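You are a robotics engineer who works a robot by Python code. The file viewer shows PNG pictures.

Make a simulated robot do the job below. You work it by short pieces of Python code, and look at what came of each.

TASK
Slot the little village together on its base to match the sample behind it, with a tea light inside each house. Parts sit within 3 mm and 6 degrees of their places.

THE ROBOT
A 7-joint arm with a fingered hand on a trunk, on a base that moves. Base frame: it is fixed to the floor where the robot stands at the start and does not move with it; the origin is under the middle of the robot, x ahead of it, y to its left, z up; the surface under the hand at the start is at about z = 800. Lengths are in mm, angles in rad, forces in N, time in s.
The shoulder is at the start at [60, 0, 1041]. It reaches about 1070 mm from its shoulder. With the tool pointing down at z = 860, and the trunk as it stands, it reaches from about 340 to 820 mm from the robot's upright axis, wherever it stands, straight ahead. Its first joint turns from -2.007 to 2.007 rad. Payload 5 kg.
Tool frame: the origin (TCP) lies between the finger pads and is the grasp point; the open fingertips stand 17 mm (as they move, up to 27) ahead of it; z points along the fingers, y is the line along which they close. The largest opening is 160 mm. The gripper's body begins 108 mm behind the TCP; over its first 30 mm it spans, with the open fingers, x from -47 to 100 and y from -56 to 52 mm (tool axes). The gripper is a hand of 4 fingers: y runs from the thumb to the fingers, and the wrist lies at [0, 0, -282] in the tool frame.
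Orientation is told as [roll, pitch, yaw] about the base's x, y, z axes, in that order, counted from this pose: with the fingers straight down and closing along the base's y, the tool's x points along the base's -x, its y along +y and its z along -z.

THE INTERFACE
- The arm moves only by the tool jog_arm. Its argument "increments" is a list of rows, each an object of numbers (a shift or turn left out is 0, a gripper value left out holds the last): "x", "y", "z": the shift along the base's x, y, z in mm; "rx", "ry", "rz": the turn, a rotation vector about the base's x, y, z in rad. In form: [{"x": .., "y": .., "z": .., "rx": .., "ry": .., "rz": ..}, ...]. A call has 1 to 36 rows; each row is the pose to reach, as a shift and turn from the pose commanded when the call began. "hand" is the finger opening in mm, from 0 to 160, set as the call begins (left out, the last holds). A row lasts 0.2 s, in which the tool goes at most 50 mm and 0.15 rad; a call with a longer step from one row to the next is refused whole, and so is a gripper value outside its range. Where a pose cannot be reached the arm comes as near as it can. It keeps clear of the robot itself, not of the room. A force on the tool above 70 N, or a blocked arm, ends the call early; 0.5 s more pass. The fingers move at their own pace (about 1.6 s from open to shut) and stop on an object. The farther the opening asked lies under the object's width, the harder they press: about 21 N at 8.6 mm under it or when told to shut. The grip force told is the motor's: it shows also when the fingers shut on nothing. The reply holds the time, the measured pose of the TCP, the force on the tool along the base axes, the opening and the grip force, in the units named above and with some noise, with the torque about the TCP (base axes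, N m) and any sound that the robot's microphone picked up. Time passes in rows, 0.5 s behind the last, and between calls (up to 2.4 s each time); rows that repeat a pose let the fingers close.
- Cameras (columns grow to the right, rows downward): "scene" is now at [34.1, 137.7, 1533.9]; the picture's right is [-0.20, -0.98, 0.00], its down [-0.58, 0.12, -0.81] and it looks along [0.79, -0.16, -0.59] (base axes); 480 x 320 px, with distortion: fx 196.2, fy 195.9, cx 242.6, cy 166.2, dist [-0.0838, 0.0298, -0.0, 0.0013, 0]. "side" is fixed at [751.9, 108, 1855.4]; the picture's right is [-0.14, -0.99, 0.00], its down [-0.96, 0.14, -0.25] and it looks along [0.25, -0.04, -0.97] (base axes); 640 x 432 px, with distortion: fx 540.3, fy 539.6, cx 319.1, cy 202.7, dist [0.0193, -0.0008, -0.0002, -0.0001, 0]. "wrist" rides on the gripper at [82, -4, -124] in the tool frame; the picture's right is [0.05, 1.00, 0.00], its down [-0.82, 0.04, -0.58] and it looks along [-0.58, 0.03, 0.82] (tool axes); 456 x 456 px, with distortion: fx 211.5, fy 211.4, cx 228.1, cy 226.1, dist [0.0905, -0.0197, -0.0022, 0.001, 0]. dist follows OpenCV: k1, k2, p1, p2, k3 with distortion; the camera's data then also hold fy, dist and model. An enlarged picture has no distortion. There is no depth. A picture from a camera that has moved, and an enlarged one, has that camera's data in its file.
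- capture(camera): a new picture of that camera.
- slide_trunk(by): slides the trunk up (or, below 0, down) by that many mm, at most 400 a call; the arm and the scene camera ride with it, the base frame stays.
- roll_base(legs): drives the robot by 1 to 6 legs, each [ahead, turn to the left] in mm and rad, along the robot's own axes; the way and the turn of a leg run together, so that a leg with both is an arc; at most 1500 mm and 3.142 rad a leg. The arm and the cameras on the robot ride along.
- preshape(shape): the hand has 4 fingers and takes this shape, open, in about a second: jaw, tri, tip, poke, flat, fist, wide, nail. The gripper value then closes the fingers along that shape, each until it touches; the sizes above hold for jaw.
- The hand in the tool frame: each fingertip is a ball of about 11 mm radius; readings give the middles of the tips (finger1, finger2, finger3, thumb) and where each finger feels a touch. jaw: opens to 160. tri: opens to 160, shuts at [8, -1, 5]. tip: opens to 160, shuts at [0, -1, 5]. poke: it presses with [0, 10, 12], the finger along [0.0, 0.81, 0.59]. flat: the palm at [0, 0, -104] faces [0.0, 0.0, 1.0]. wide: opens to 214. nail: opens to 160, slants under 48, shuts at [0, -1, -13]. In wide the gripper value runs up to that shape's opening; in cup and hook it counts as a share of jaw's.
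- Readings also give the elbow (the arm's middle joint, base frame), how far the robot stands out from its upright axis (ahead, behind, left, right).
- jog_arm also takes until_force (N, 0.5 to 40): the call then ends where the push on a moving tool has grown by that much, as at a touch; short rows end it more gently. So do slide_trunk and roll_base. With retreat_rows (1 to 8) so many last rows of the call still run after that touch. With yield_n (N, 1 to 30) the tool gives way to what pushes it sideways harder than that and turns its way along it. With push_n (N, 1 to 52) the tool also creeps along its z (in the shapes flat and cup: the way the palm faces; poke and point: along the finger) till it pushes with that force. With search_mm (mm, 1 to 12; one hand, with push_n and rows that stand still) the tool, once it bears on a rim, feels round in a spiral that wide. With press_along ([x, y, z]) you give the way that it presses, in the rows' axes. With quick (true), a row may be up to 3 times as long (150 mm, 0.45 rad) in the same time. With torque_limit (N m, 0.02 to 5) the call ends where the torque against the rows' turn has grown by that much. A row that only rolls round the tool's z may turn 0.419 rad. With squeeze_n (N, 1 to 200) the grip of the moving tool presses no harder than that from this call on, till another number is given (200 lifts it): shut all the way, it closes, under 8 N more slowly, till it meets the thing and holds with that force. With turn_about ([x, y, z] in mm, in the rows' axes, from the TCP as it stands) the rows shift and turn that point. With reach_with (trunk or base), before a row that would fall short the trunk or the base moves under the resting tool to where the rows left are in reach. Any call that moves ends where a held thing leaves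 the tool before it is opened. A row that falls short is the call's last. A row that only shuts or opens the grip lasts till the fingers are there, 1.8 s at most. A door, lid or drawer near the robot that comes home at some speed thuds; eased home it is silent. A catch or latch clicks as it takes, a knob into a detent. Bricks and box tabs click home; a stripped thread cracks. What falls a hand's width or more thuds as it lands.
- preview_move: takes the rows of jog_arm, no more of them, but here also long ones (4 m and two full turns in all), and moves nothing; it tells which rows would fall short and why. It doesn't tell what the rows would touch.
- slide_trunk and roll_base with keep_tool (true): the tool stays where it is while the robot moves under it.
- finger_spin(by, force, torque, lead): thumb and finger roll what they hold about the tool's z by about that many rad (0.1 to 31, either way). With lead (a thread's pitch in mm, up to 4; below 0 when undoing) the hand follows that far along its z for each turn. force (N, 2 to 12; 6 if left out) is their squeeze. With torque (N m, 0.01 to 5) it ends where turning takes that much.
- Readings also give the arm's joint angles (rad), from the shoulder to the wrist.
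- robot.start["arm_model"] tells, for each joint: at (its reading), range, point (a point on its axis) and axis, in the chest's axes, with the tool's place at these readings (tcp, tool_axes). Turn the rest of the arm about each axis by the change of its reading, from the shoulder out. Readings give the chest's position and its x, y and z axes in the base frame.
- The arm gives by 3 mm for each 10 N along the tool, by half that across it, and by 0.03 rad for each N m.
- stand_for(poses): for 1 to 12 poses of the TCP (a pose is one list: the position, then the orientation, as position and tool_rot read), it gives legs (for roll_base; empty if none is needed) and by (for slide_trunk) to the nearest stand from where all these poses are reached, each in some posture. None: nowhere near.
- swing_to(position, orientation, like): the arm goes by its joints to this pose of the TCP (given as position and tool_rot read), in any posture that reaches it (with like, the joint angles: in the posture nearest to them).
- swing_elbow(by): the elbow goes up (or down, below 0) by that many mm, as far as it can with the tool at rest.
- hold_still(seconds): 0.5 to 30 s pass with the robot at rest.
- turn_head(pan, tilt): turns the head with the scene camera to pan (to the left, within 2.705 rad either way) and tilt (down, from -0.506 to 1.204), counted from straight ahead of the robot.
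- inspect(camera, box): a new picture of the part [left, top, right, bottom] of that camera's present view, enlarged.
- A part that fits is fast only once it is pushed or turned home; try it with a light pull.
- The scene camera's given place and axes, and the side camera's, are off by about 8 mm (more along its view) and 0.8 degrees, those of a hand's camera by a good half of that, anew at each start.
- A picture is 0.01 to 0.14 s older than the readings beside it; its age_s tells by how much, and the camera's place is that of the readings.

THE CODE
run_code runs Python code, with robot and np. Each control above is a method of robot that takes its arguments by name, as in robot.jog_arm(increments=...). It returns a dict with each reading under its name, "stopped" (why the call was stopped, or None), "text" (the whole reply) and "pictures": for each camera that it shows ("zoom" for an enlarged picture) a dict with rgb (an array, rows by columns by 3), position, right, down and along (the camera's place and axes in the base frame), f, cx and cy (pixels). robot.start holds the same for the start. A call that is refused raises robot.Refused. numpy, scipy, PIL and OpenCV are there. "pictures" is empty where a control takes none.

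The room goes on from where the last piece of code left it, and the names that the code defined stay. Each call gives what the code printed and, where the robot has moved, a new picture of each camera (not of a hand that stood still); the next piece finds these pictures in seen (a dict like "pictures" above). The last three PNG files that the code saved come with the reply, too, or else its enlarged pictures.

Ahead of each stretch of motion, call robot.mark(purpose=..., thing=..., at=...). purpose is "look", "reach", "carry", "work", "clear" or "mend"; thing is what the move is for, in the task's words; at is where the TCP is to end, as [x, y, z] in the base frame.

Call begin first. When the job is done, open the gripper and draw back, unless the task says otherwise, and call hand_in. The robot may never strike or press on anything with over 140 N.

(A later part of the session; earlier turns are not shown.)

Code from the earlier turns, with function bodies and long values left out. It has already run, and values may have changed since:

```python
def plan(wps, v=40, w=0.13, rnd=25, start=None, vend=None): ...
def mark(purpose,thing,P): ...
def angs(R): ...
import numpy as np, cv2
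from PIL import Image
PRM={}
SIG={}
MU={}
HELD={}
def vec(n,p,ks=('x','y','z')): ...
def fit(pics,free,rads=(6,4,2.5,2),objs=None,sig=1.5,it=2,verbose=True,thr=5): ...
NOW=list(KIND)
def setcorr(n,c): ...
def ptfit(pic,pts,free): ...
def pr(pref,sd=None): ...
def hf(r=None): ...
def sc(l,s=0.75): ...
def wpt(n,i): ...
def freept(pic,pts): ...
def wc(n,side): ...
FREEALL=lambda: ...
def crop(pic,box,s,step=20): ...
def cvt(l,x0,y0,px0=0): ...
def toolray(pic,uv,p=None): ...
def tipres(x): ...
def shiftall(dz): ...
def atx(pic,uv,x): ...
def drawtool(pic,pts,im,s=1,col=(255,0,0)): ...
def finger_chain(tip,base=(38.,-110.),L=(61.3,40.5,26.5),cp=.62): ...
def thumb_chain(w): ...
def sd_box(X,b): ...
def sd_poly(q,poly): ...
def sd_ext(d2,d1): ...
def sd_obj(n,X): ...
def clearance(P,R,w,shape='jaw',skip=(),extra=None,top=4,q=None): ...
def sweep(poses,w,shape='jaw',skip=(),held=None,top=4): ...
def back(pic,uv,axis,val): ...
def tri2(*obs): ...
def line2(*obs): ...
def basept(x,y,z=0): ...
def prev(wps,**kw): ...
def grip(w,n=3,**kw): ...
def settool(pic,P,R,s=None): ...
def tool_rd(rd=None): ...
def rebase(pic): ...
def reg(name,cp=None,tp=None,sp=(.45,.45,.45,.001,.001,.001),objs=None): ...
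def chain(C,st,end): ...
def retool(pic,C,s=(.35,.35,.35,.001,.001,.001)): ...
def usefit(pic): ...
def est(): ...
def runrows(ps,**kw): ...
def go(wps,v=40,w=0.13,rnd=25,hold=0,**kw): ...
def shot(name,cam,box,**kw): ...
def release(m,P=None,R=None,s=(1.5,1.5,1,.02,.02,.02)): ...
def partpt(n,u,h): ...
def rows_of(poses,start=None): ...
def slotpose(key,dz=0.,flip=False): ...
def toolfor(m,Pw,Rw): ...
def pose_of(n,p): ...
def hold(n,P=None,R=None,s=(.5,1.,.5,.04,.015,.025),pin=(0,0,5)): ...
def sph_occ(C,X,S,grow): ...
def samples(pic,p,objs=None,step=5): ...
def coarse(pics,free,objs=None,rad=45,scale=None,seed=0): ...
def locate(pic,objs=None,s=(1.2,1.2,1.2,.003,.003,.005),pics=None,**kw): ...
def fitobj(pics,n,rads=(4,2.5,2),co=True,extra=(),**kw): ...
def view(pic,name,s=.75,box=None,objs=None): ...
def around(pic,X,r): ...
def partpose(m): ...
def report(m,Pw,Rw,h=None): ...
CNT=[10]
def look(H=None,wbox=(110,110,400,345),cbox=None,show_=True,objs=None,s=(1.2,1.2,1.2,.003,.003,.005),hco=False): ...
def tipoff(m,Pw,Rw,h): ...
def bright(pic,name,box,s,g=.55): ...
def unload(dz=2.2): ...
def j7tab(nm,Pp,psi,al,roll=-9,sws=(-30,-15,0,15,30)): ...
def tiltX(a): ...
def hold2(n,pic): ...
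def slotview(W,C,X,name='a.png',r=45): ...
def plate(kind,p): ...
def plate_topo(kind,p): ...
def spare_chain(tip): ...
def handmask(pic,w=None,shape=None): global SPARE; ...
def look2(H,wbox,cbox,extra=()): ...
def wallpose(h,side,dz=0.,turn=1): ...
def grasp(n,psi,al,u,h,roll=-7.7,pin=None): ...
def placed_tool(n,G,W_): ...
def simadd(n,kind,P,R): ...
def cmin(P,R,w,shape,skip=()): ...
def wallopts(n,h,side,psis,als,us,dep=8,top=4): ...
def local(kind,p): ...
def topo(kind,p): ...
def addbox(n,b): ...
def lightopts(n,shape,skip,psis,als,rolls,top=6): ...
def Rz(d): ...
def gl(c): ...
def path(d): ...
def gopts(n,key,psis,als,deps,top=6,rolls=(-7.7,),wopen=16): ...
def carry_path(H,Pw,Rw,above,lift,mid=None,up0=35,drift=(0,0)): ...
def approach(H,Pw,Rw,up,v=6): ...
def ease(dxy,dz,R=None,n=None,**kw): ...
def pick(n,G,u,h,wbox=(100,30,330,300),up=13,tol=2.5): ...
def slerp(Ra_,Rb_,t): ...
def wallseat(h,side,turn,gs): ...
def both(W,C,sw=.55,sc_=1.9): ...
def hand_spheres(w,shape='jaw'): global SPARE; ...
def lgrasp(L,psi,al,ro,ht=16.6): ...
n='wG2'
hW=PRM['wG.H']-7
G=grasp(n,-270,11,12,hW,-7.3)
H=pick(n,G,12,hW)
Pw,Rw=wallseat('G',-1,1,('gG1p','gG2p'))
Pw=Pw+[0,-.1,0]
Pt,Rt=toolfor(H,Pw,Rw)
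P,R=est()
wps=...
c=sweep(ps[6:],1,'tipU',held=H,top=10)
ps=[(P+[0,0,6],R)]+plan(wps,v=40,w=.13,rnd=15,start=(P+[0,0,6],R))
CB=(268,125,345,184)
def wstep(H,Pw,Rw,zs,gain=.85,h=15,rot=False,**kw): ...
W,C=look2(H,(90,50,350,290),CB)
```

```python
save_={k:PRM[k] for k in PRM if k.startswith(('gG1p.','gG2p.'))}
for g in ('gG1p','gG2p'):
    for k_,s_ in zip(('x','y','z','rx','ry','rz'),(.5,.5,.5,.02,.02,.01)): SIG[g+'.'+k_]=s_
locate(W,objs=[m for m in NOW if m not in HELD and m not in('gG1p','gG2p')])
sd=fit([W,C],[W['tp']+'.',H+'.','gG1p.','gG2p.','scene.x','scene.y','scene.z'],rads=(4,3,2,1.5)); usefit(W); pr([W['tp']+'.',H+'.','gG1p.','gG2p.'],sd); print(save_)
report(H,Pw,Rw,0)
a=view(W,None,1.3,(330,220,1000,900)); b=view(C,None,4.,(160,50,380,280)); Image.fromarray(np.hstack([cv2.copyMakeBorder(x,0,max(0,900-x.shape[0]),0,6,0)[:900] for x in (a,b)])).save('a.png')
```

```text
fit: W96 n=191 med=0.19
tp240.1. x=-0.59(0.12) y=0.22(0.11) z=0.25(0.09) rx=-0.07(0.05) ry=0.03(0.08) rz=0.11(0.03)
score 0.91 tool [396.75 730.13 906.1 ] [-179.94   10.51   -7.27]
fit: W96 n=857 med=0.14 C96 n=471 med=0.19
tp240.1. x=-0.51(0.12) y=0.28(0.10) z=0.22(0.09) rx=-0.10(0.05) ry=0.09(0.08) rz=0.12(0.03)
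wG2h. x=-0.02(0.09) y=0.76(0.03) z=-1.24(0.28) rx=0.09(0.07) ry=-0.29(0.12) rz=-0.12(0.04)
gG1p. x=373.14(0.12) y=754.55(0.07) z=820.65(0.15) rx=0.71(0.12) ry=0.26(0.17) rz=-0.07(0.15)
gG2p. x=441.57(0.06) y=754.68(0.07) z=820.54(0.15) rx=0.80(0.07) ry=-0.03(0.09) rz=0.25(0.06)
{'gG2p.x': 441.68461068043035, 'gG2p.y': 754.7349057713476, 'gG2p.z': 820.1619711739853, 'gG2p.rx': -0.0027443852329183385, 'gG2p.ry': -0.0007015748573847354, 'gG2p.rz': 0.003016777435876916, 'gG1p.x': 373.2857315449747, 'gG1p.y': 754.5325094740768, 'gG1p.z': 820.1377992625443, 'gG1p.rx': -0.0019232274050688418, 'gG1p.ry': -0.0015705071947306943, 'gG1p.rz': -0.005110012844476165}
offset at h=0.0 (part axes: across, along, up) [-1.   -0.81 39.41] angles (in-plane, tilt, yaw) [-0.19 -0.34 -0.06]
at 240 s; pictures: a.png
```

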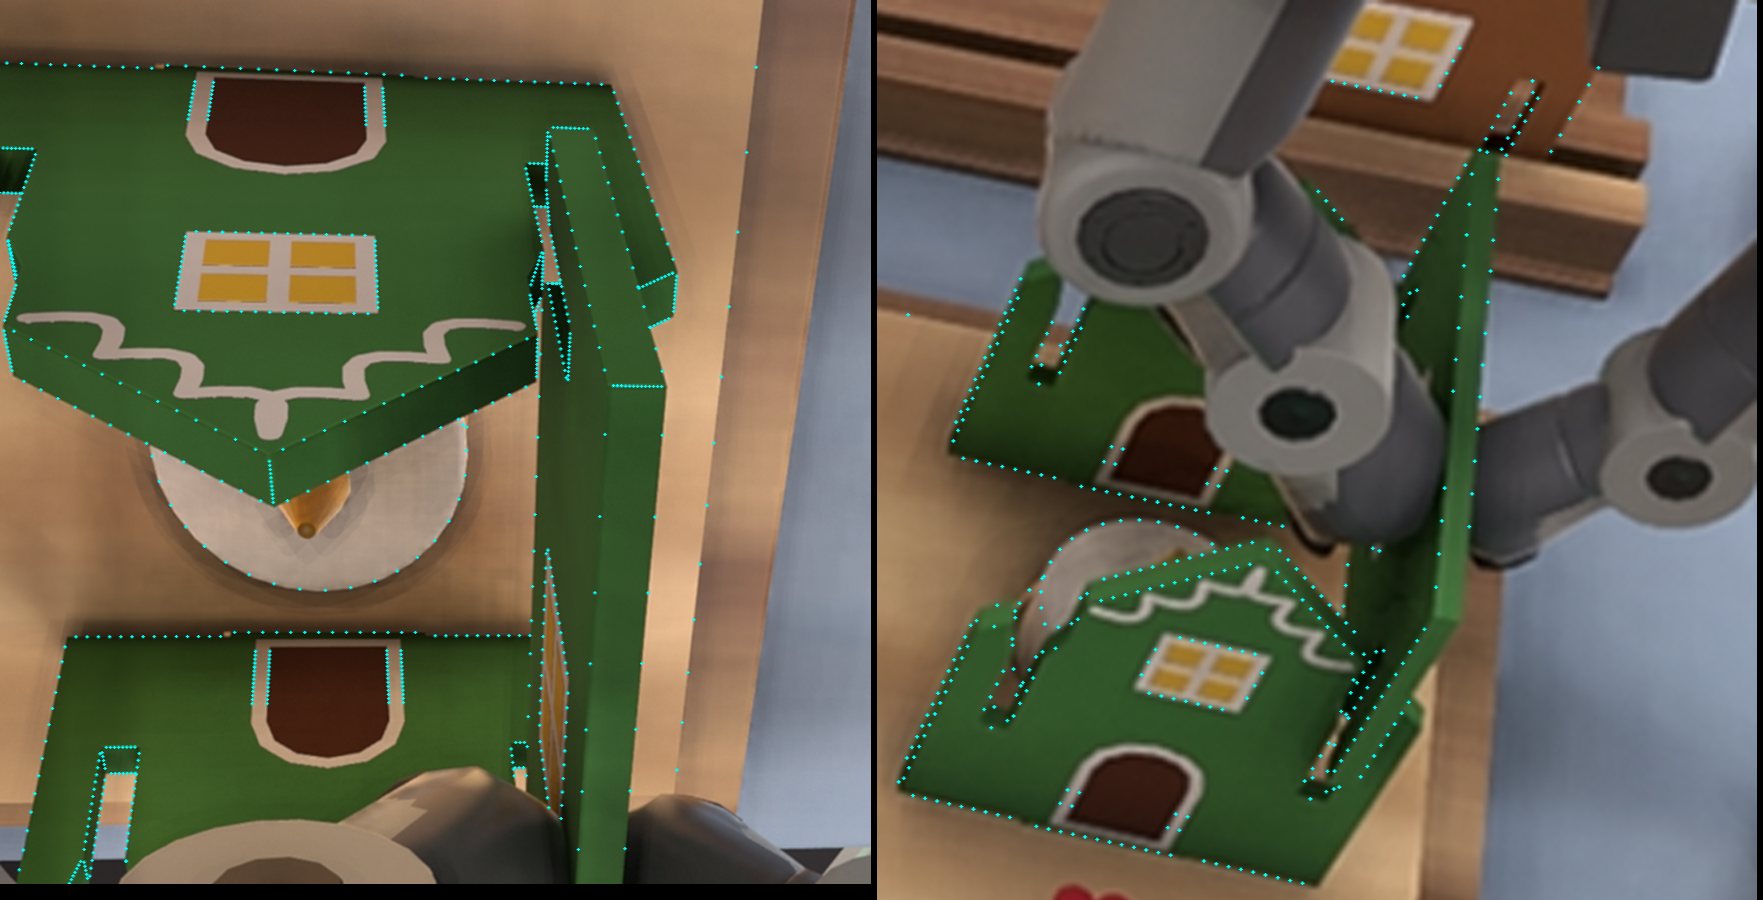

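```python
for k,v in save_.items(): PRM[k]=MU[k]=v
def look3(H,wbox,cbox,gs):
    pcs=look(None,wbox=wbox,cbox=None,objs=[m for m in NOW if m not in HELD and m not in gs]); W=pcs[0]
    C=shot('C%d'%CNT[0],'scene',list(cbox)); fit([C],['scene.x','scene.y','scene.z'],rads=(2.5,2),objs=[m for m in NOW if m not in HELD and m not in gs],verbose=False)
    sd=fit([W,C],[W['tp']+'.',H+'.']+[g+'.' for g in gs],rads=(4,3,2,1.5)); usefit(W); pr([H+'.']+[g+'.' for g in gs]); return W,C
r=wstep(H,Pw,Rw,(37,33,29,26),gain=1.0)
W,C=look3(H,(90,50,350,290),CB,('gG1p','gG2p')); report(H,Pw,Rw,0); report(H,Pw,Rw,25); both(W,C,.55)
```

```text
t 241.4 V [396.36 730.37 892.7 ] ang [179.85  10.26  -7.16] F(V) [0.12 0.66 0.7 ] T(V) [0.02 0.02 0.03] w 0.2 grip 21.6 stop None
   q [-0.091, 0.178, -0.307, 2.178, -0.393, 1.148, 1.326] elbow [ 140.  770. 1412.] chest z 1039.9
   fingertips: [[29.8, 99.4, 3.2], [-0.1, 9.8, 5.6], [-29.6, 95.5, 4.0], [-0.6, -11.5, 3.7]] | touch: [-, [-0.3, 3.7, 5.8], -, [-0.5, -1.8, 4.7]] | joints allow a turn about the tool's z of: [1.745, -4.363]
   read-aim [ 0.79 -0.74 -0.32] [ 0.13 -0.26 -0.19]
fit: W97 n=153 med=0.12
tp241.4. x=-0.68(0.10) y=1.13(0.11) z=-0.34(0.11) rx=0.03(0.06) ry=-0.05(0.08) rz=0.04(0.04)
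score 0.94 tool [395.89 732.13 892.1 ] [180.    10.42  -7.18]
fit: W97 n=728 med=0.12 C97 n=415 med=0.20
wG2h. x=-0.08 y=0.74 z=-0.82 rx=-0.10 ry=-0.23 rz=-0.02
gG1p. x=373.19 y=754.54 z=820.21 rx=0.00 ry=-0.05 rz=-0.14
gG2p. x=441.59 y=754.71 z=820.16 rx=0.03 ry=-0.02 rz=0.31
offset at h=0.0 (part axes: across, along, up) [ 0.82  0.06 25.08] angles (in-plane, tilt, yaw) [-0.38 -0.26 -0.2 ]
offset at h=25.0 (part axes: across, along, up) [ 0.7   0.23 25.08] angles (in-plane, tilt, yaw) [-0.38 -0.26 -0.2 ]
at 241 s; pictures: scene, wrist, side, a.png
```

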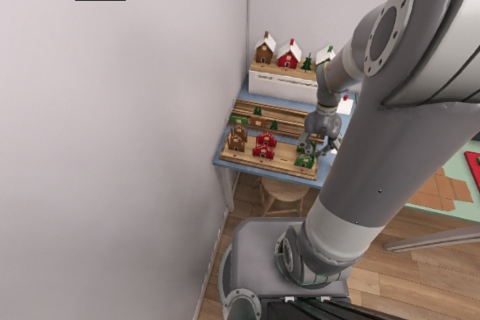

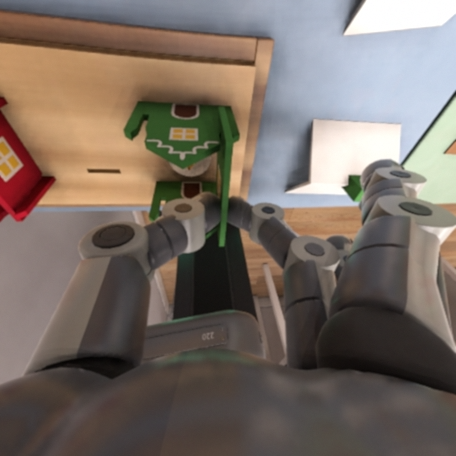

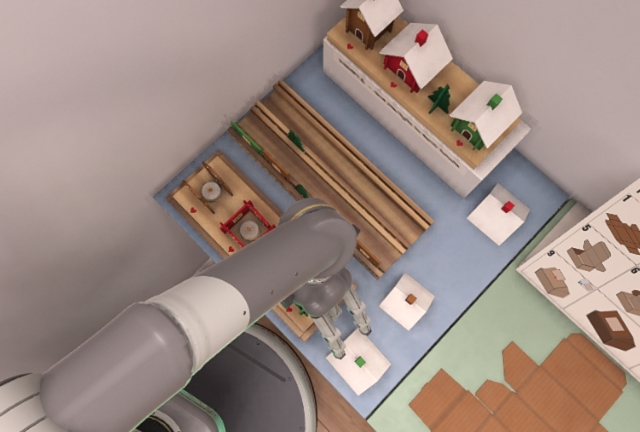

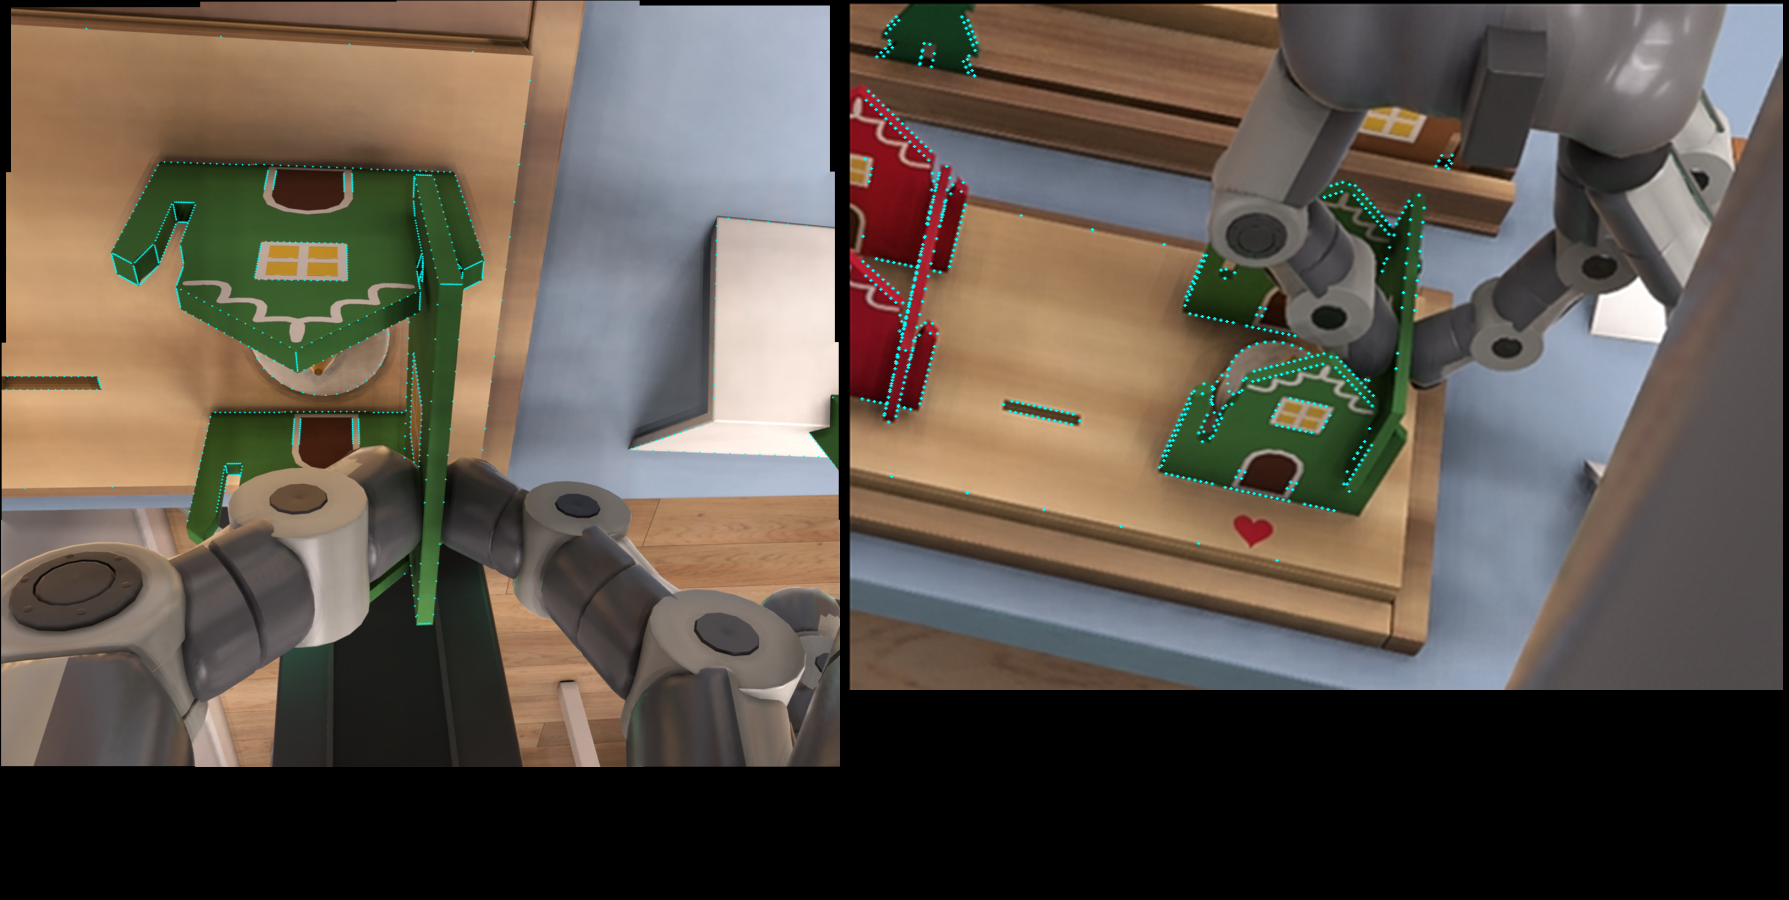

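```python
mark('work','green wall',toolfor(H,Pw,Rw)[0])
r=wstep(H,Pw,Rw,(22,18,13,8,4,1,-1.0),gain=.75,until_force=6)
W,C=look3(H,(90,50,350,290),CB,('gG1p','gG2p')); report(H,Pw,Rw,0); report(H,Pw,Rw,25); both(W,C,.55)
```

```text
t 243.5 V [396.7 731.  866.1] ang [179.97  10.26  -7.16] F(V) [ 0.22 -0.54  1.3 ] T(V) [-0.02  0.04  0.03] w 0.2 grip 21.1 stop None
   q [-0.084, 0.227, -0.305, 2.197, -0.354, 1.066, 1.346] elbow [ 154.  778. 1411.] chest z 1039.9
   fingertips: [[29.8, 99.4, 3.2], [-0.1, 9.8, 5.6], [-29.6, 95.5, 4.0], [-0.6, -11.5, 3.7]] | touch: [-, [-0.3, 3.5, 4.2], -, [-0.2, -0.9, 5.2]] | joints allow a turn about the tool's z of: [1.745, -4.538]
   read-aim [ 1.25 -1.09  0.47] [-0.   -0.18 -0.11]
fit: W98 n=99 med=0.19
tp243.5. x=0.01(0.09) y=1.03(0.09) z=0.49(0.10) rx=0.03(0.06) ry=-0.07(0.09) rz=0.10(0.04)
score 0.94 tool [396.7  731.47 866.84] [-179.94   10.41   -7.18]
fit: W98 n=739 med=0.13 C98 n=331 med=0.20
wG2h. x=-0.15 y=0.76 z=-0.65 rx=-0.04 ry=-0.54 rz=-0.05
gG1p. x=373.44 y=754.52 z=820.34 rx=-0.06 ry=0.15 rz=0.24
gG2p. x=441.67 y=754.74 z=820.21 rx=0.02 ry=0.02 rz=0.46
offset at h=0.0 (part axes: across, along, up) [ 0.18 -0.35 -0.41] angles (in-plane, tilt, yaw) [-0.17 -0.29 -0.16]
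offset at h=25.0 (part axes: across, along, up) [ 0.05 -0.28 -0.41] angles (in-plane, tilt, yaw) [-0.17 -0.29 -0.16]
at 244 s; pictures: scene, wrist, side, a.png
```

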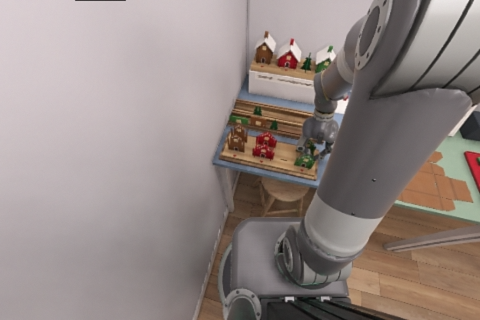

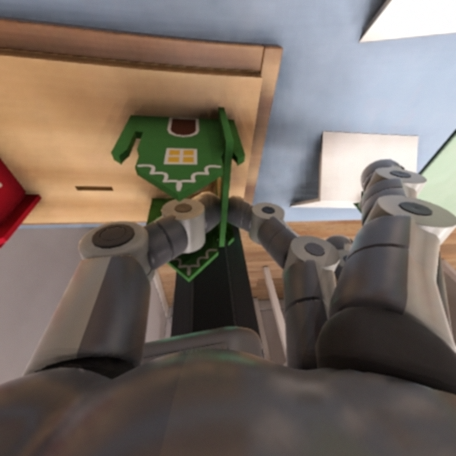

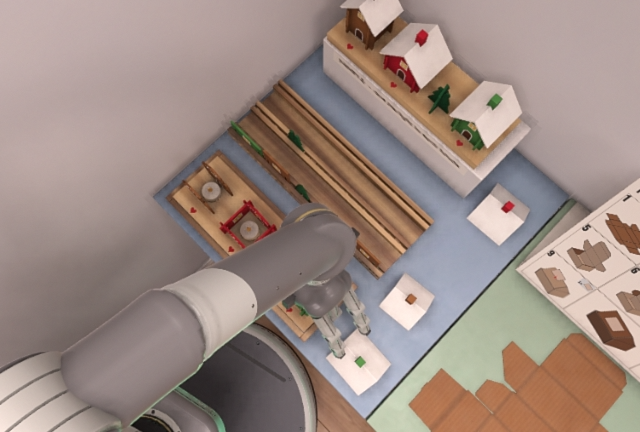

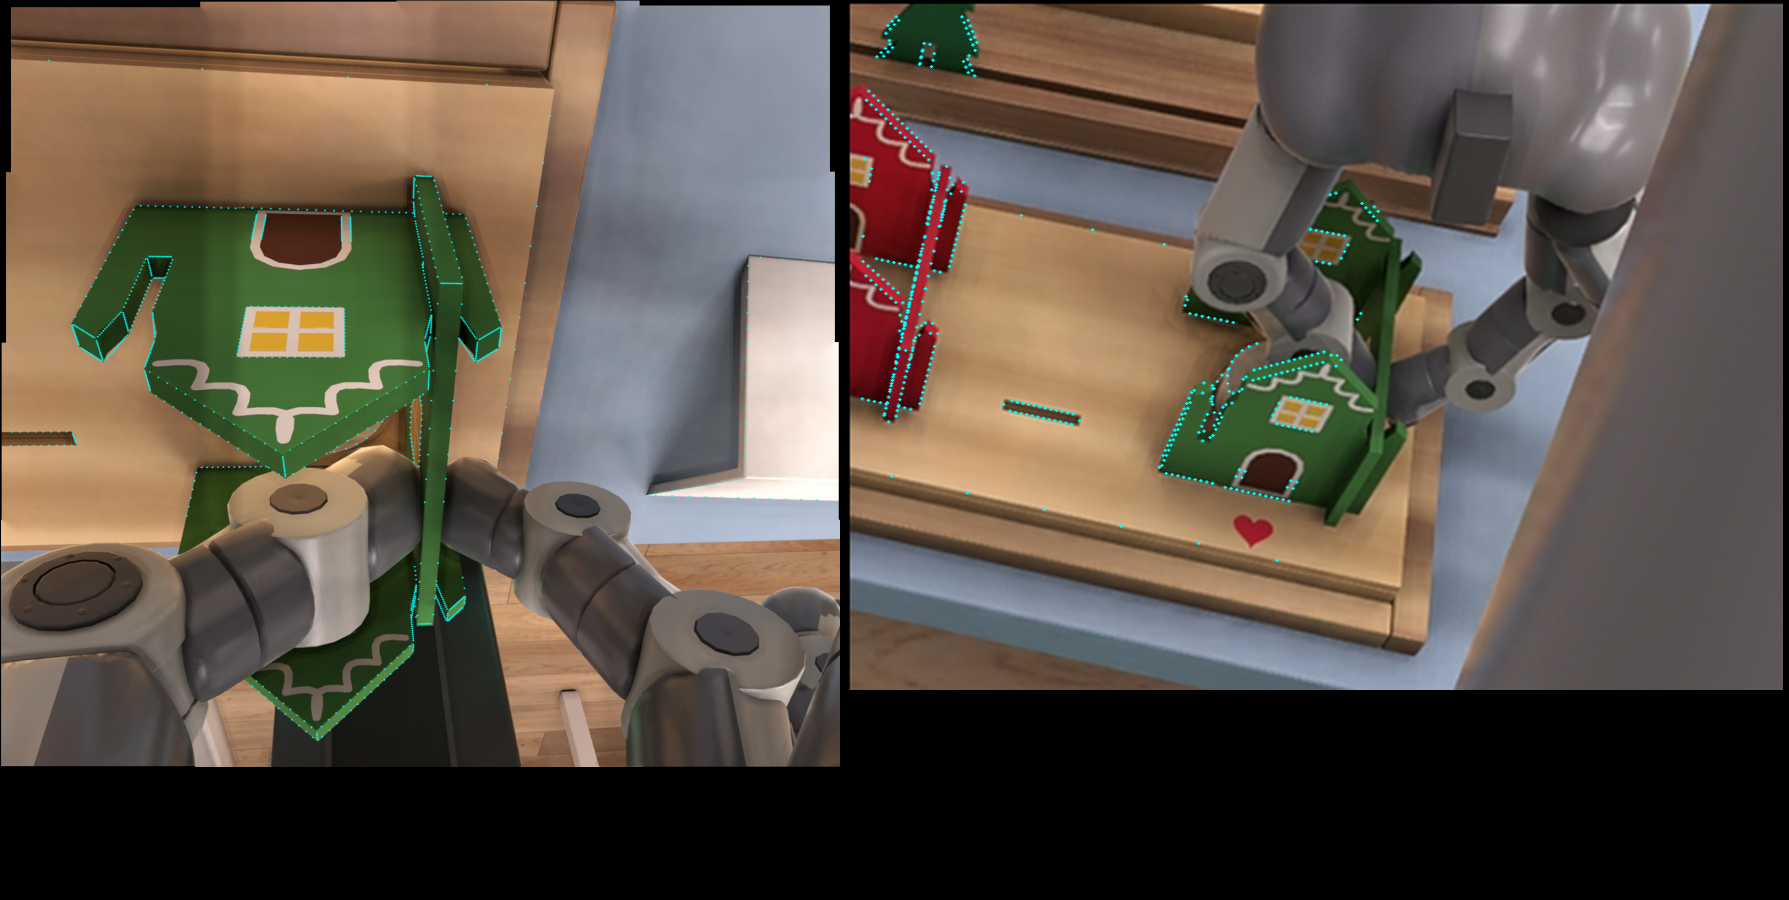

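```python
wp=release(H,Pw,Rw,s=(.4,.4,.4,.005,.01,.005))
P,R=est()
mark('clear','green wall',P+[0,0,28])
r=runrows([(P+[0,0,0],R),(P+[0,-.6,0],R),(P+[0,-1,5],R),(P+[0,-1,17],R),(P+[0,-1,28],R)],hand=11)
pcs=look(None,wbox=(90,50,350,290),cbox=CB,objs=[m for m in NOW if m!=wp]); fitobj(pcs,wp,co=False); print(vec(wp,PRM)-Pw); both(*pcs,.55)
n='wG1'
for al in (-29,-27,-25,-23):
  for u in (5,8,11):
    G=grasp(n,-90,al,u,hW,-7.3); T=placed_tool(n,G,wallpose('G',1,0,-1))
    print(al,u,clearance(*G,18,'tipO',skip=(n,),top=2),clearance(*G,1,'tipU',skip=(n,),top=2),'|',clearance(*T,1,'tipU',skip=(n,),top=2),clearance(*T,11,'tipO',skip=(n,),top=1))
```

```text
t 245.9 V [397.61 729.7  895.1 ] ang [-179.97   10.14   -7.28] F(V) [-0.01  1.   -0.3 ] T(V) [0.02 0.05 0.01] w 10.8 grip 0.0 stop None
   q [-0.091, 0.171, -0.311, 2.178, -0.398, 1.154, 1.323] elbow [ 134.  766. 1418.] chest z 1039.9
   fingertips: [[29.7, 124.5, -14.3], [0.4, 16.4, 5.7], [-30.1, 124.6, -14.8], [0.1, -18.4, 4.0]] | joints allow a turn about the tool's z of: [1.745, -4.363]
   read-aim [ 0.64 -1.26  0.14] [-0.05 -0.16 -0.1 ]
fit: W99 n=652 med=0.18
tp245.9. x=-1.01(0.03) y=1.13(0.02) z=0.99(0.05) rx=0.03(0.02) ry=-0.23(0.02) rz=0.09(0.02)
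score 0.79 tool [395.69 730.57 895.34] [-179.95   10.24   -7.18]
fit: C99 n=428 med=0.24
fit: W99 n=161 med=0.17 C99 n=30 med=0.15
score 0.00 wG2p. x=407.94(0.12) y=729.81(0.05) z=820.32(0.22) rx=0.02(0.12) ry=-0.30(0.08) rz=90.06(0.05)
[0.44 0.18 0.19]
-29 5 [(7.7, 'tA', 'f-30.1'), (15.1, 'rail1', 'th.2')] [(3.0, 'tA', 'f-30.1'), (14.8, 'rail1', 'th.2')] | [(2.5, 'gG1p', 'f+0.j1'), (6.3, 'l1p', 'f+0.2')] [(4.1, 'l1p', 'f+0.2')]
-29 8 [(8.2, 'tA', 'f-30.j1'), (15.1, 'rail1', 'th.2')] [(5.5, 'tA', 'f-30.j1'), (14.8, 'rail1', 'th.2')] | [(4.2, 'gG1p', 'f+0.j1'), (7.1, 'l1p', 'f+0.2')] [(4.9, 'l1p', 'f+0.2')]
-29 11 [(9.3, 'tA', 'f-30.j1'), (15.1, 'rail1', 'th.2')] [(7.8, 'tA', 'f-30.j1'), (14.8, 'rail1', 'th.2')] | [(5.8, 'gG1p', 'f+0.j1'), (8.2, 'l1p', 'f+0.2')] [(6.0, 'l1p', 'f+0.2')]
-27 5 [(10.0, 'tA', 'f-30.1'), (15.0, 'rail1', 'th.2')] [(5.1, 'tA', 'f-30.1'), (14.8, 'rail1', 'th.2')] | [(3.9, 'gG1p', 'f+0.j1'), (6.4, 'l1p', 'f+0.2')] [(4.2, 'l1p', 'f+0.2')]
-27 8 [(10.8, 'tA', 'f-30.j1'), (15.0, 'rail1', 'th.2')] [(7.6, 'tA', 'f-30.1'), (14.8, 'rail1', 'th.2')] | [(5.8, 'gG1p', 'f+0.j1'), (7.1, 'l1p', 'f+0.2')] [(4.9, 'l1p', 'f+0.2')]
-27 11 [(12.0, 'tA', 'f-30.j1'), (13.9, 'wall', 'cam')] [(10.1, 'tA', 'f-30.j1'), (13.9, 'wall', 'cam')] | [(7.7, 'gG1p', 'f+0.j1'), (8.2, 'l1p', 'f+0.2')] [(6.0, 'l1p', 'f+0.2')]
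-25 5 [(12.2, 'tA', 'f-30.1'), (14.0, 'wall', 'cam')] [(7.1, 'tA', 'f-30.1'), (14.0, 'wall', 'cam')] | [(5.5, 'gG1p', 'f+0.j1'), (6.4, 'l1p', 'f+0.2')] [(4.2, 'l1p', 'f+0.2')]
-25 8 [(11.0, 'wall', 'cam'), (13.4, 'tA', 'f-30.j1')] [(9.7, 'tA', 'f-30.1'), (11.0, 'wall', 'cam')] | [(7.1, 'l1p', 'f+0.2'), (7.6, 'gG1p', 'f+0.j1')] [(4.9, 'l1p', 'f+0.2')]
-25 11 [(8.0, 'wall', 'cam'), (14.7, 'tA', 'f-30.j1')] [(8.0, 'wall', 'cam'), (12.3, 'tA', 'f-30.1')] | [(8.2, 'l1p', 'f+0.2'), (8.5, 'gG2p', 'th.2')] [(6.0, 'l1p', 'f+0.2')]
-23 5 [(8.1, 'wall', 'cam'), (14.5, 'tA', 'f-30.1')] [(8.1, 'wall', 'cam'), (9.1, 'tA', 'f-30.1')] | [(6.4, 'l1p', 'f+0.2'), (7.1, 'gG1p', 'f+0.j1')] [(4.2, 'l1p', 'f+0.2')]
-23 8 [(5.1, 'wall', 'cam'), (15.0, 'rail1', 'th.2')] [(5.1, 'wall', 'cam'), (11.7, 'tA', 'f-30.1')] | [(7.1, 'l1p', 'f+0.2'), (9.3, 'gG1p', 'f+0.j1')] [(4.9, 'l1p', 'f+0.2')]
-23 11 [(2.1, 'wall', 'cam'), (15.0, 'rail1', 'th.2')] [(2.1, 'wall', 'cam'), (14.4, 'tA', 'f-30.1')] | [(8.2, 'l1p', 'f+0.2'), (8.5, 'gG2p', 'th.2')] [(6.0, 'l1p', 'f+0.2')]
at 246 s; pictures: scene, wrist, side, a.png
```

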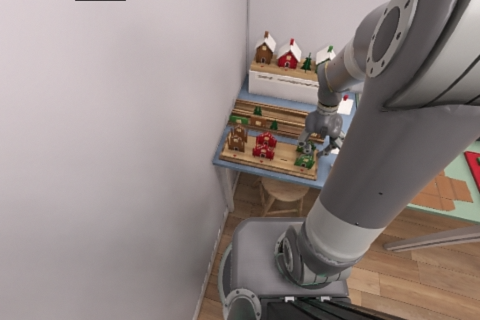

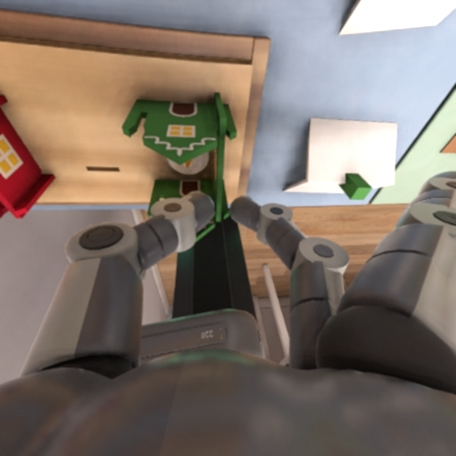

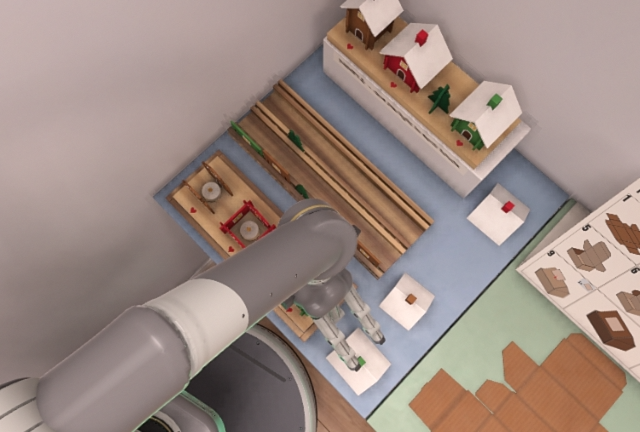

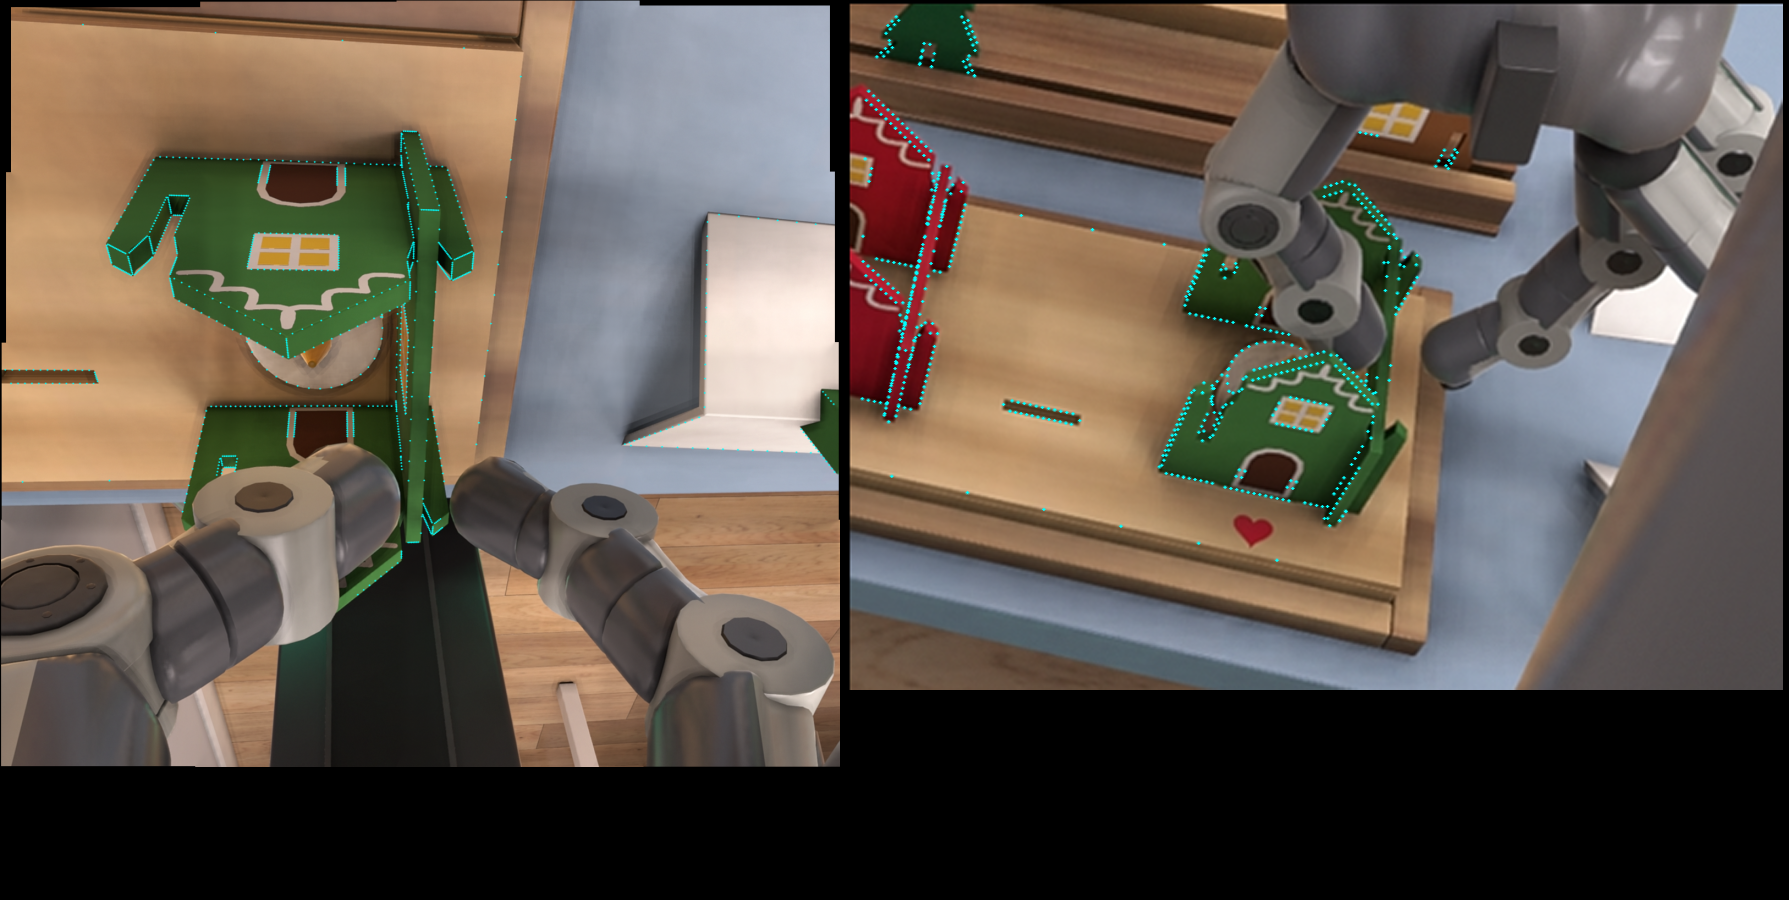

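```python
G=grasp(n,-90,-27,11,hW,-7.3); Pg,Rg=G; P,R=est()
wps=[(P+[0,-2,25],R),(P+[20,0,55],R),(np.r_[500,850,965],slerp(R,Rg,.55)),(Pg+[0,-70,110],Rg),(Pg+[0,-14,66],Rg),(Pg+[0,-6,28],Rg)]
ps=plan(wps,v=5,w=.02,rnd=15,start=(P,R)); c=sweep(ps[2:],18,'tipO',top=8); print(c)
prev(wps+[(Pg,Rg)],v=42,w=.135,rnd=15); j7tab('pick',Pg,-90,-27,-7)
T=placed_tool(n,G,wallpose('G',1,0,-1)); print(T[0],angs(T[1])); j7tab('place',T[0],-180,-27,-7)
```

```text
[(6.0, 'gG1p', 'th.2', 0), (14.4, 'wG1', 'th.2', 118), (19.9, 'wall', 'cam', 118), (20.8, 'gB2p', 'th.j1', 114), (22.1, 'wG2p', 'th.2', 0), (28.5, 'tA', 'f-30.j2', 118), (29.2, 'gG2p', 'th.j2', 0), (38.2, 'l1p', 'th.2', 0)]
every row is in reach
pick -90 -27 -30: j7 0.55 j6 0.51 elY 690 | -15: j7 0.04 j6 0.51 elY 756 | 0: j7 -0.38 j6 0.64 elY 827 | 15: j7 -0.65 j6 0.84 elY 899 | 30: j7 -0.83 j6 1.08 elY 968
[416.08 781.43 867.39] [-179.83  -27.     -7.3 ]
place -180 -27 -30: j7 2.94 j6 0.88 elY 578 | -15: j7 2.96 j6 0.59 elY 661 | 0: j7 2.80 j6 0.31 elY 752 | 15: j7 1.67 j6 0.16 elY 844 | 30: j7 0.67 j6 0.35 elY 932
at 246 s; pictures: scene, wrist, side
```

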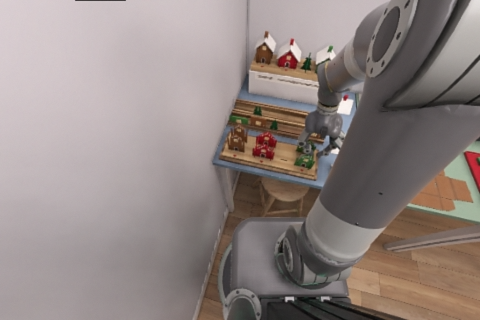

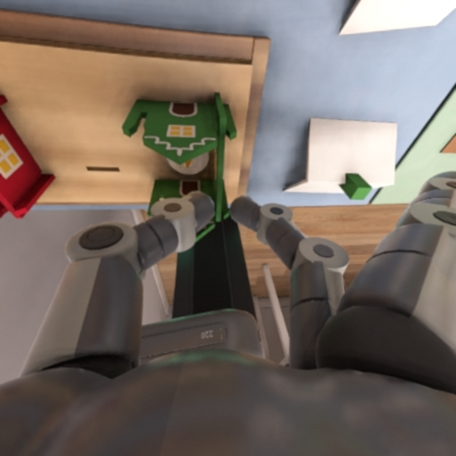

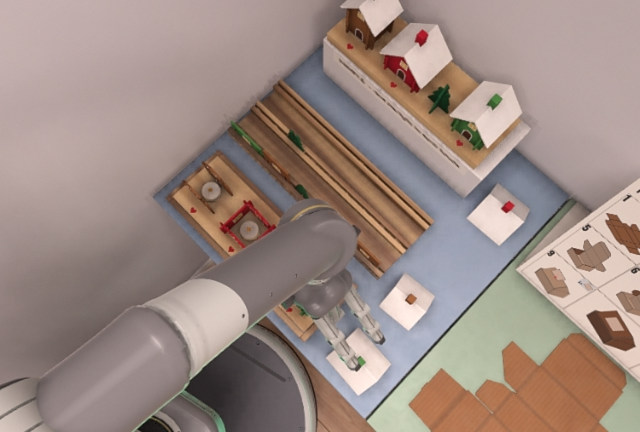

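```python
G=grasp(n,-90,-26,10,hW,-7.3); Pg,Rg=G; P,R=est()
wps=[(P+[3,-2,25],R),(P+[22,0,55],R),(np.r_[500,850,965],slerp(R,Rg,.55)),(Pg+[0,-70,110],Rg),(Pg+[0,-15,66],Rg),(Pg+[0,-7,28],Rg)]
mark('reach','green wall',Pg)
r=go(wps,v=42,w=.135,rnd=15,hand=19)
pcs=look(None,wbox=(60,40,400,345),objs=[m for m in NOW if m!=n]); fitobj(pcs,n,co=False); view(pcs[0],'a.png',0.45)
G=grasp(n,-90,-26,10,hW,-7.3); Pg,Rg=G; print(est()[0]-Pg)
```

```text
t 250.1 V [ 531.27 1055.2   878.5 ] ang [-89.72 -25.73  -7.16] F(V) [-0.66  0.12 -0.6 ] T(V) [0.04 0.03 0.02] w 18.8 grip 0.1 stop None
   q [-0.072, 0.415, 0.084, 1.943, 0.454, 0.672, -0.257] elbow [ 218.  809. 1377.] chest z 1039.9
   fingertips: [[29.7, 124.5, -14.3], [-0.5, 19.8, 5.7], [-30.1, 124.6, -14.8], [0.0, -22.3, 3.3]] | joints allow a turn about the tool's z of: [4.014, -3.84]
   read-aim [ 0.14 -2.79 -0.08] [-0.34  0.33  0.17]
fit: W100 n=285 med=0.28
tp250.1. x=-2.00(0.09) y=-0.40(0.05) z=0.38(0.14) rx=0.12(0.06) ry=0.04(0.08) rz=0.41(0.03)
score 0.75 tool [ 529.9  1056.18  876.84] [-89.45 -25.94  -7.45]
fit: W100 n=83 med=0.25
score 0.00 wG1. x=532.06(0.12) y=1056.84(0.17) z=802.92(0.31) rx=0.02(0.24) ry=-0.08(0.17) rz=0.23(0.07)
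[-0.84 -8.5  26.62]
at 250 s; pictures: scene, wrist, side, a.png
```

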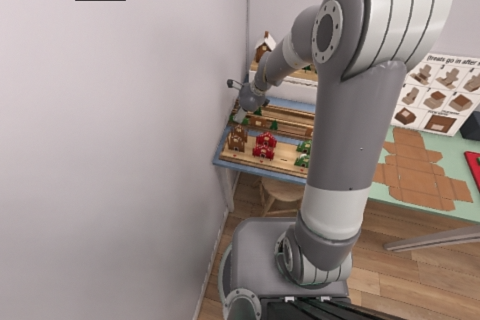

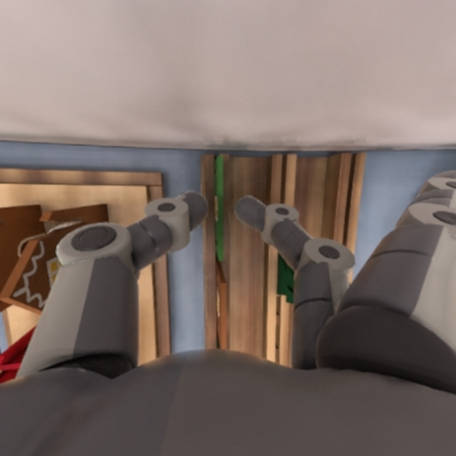

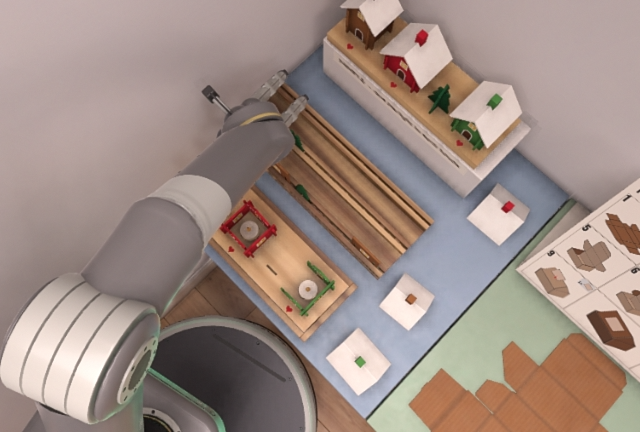

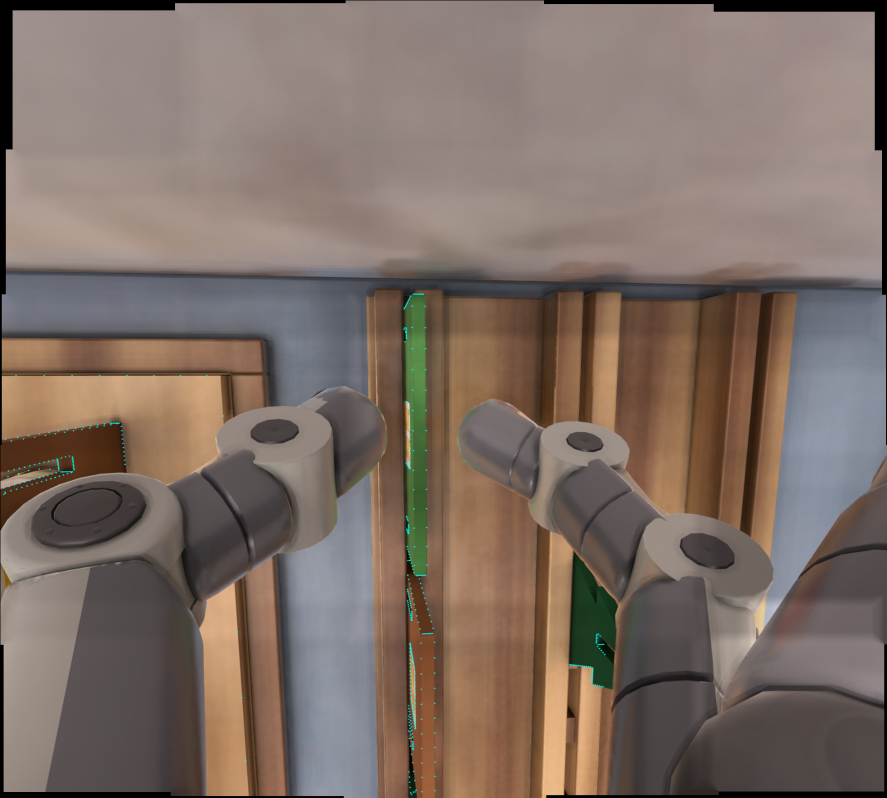

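```python
PRM['wG1.z']=MU['wG1.z']=802.4
G=grasp(n,-90,-26,9.3,hW,-7.3); Pg,Rg=G
H=pick(n,G,9.3,hW,wbox=(60,40,400,345),up=14)
Pw,Rw=wallseat('G',1,-1,('gG1p','gG2p')); Pw=Pw+[0.1,-.15,0]; Pt,Rt=toolfor(H,Pw,Rw); P,R=est(); print(Pt,angs(Rt))
wps=[(P+[0,-1,30],R),(P+[0,-12,85],R),(P+[0,-70,118],R),(np.r_[500,870,975],slerp(R,Rt,.5)),(Pt+[18,18,108],Rt),(Pt+[0,5,92],Rt),(Pt+[0,2,70],Rt)]
ps=plan(wps,v=5,w=.02,rnd=15,start=est()); c=sweep(ps[6:],1,'tipU',held=H,top=10); print(c)
prev(wps+[(Pt,Rt)],rnd=15)
```

```text
t 251.3 V [ 533.64 1064.77  849.5 ] ang [-90.01 -25.84  -7.68] F(V) [-0.04 -0.22 -0.8 ] T(V) [ 0.01  0.   -0.01] w 18.8 grip 0.0 stop None
   q [-0.072, 0.468, 0.106, 1.948, 0.51, 0.59, -0.265] elbow [ 233.  813. 1368.] chest z 1039.9
   fingertips: [[29.7, 124.5, -14.3], [-0.5, 19.8, 5.7], [-30.1, 124.6, -14.8], [0.0, -22.3, 3.3]] | joints allow a turn about the tool's z of: [4.014, -4.014]
   read-aim [ 2.49  0.37 -0.44] [-0.21 -0.23 -0.4 ]
fit: W101 n=238 med=0.32
tp251.3. x=-1.12(0.03) y=0.92(0.04) z=-0.18(0.17) rx=0.12(0.13) ry=-0.21(0.07) rz=0.19(0.02)
score 0.81 tool [ 531.62 1065.3   849.14] [-89.83 -26.01  -7.66]
pinch error [ 0.91  1.32 -0.55]
t 252.6 V [ 531.47 1062.52  850.6 ] ang [-90.01 -25.84  -7.68] F(V) [-0.12 -0.66 -0.2 ] T(V) [0.01 0.03 0.  ] w 0.0 grip 20.4 stop None
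   q [-0.068, 0.464, 0.106, 1.951, 0.511, 0.588, -0.267] elbow [ 231.  814. 1368.] chest z 1039.9
   mean force: [-0.25, -0.12, 0.4] | fingertips: [[30.3, 121.4, -11.7], [0.0, 9.3, 5.6], [-29.9, 120.9, -10.5], [-0.4, -11.7, 4.4]] | touch: [-, [-0.9, 1.0, 5.5], -, [-0.1, -2.2, 4.9]] | joints allow a turn about the tool's z of: [4.014, -4.014]
   read-aim [ 1.91 -1.91  0.91] [-0.22 -0.09 -0.26]
fit: W102 n=159 med=0.33
tp252.6. x=-0.96(0.09) y=1.08(0.08) z=-0.05(0.17) rx=0.09(0.12) ry=-0.30(0.08) rz=0.17(0.05)
score 0.82 tool [ 530.88 1064.14  849.66] [-89.8  -25.99  -7.77]
fit: W102 n=84 med=0.24
score 0.87 wG1h. x=0.06(0.12) y=-0.22(0.04) z=-0.76(0.25) rx=-0.49(0.13) ry=0.23(0.36) rz=0.02(0.08)
[ 0.14  0.16 -0.04] [-0.02 -0.09  0.64]
from gables [ 0.18 -0.43  0.15]
[415.08 780.56 866.72] [-179.91  -25.74   -7.18]
[(2.1, 'wB1', 'extra', 8), (8.0, 'gG1p', 'extra', 115), (8.1, 'gG2p', 'extra', 115), (13.9, 'wall', 'cam', 0), (16.1, 'rail1', 'extra', 0), (22.6, 'tA', 'f-30.j2', 0), (26.1, 'gB2p', 'th.j1', 1), (30.1, 'rackfloor', 'extra', 0), (34.2, 'table', 'extra', 0), (44.5, 'rail3', 'f-30.2', 0)]
would fall short: row 19, 20, 21 (row 19: joint 4 at its end (1 is at the shoulder); short by 9.0 mm and 0.0 rad; the last pose is in reach with the trunk moved by -50.0 mm; with reach_with the robot looks for a place from which the rows are in reach)
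at 253 s; pictures: scene, wrist, side, a.png
```

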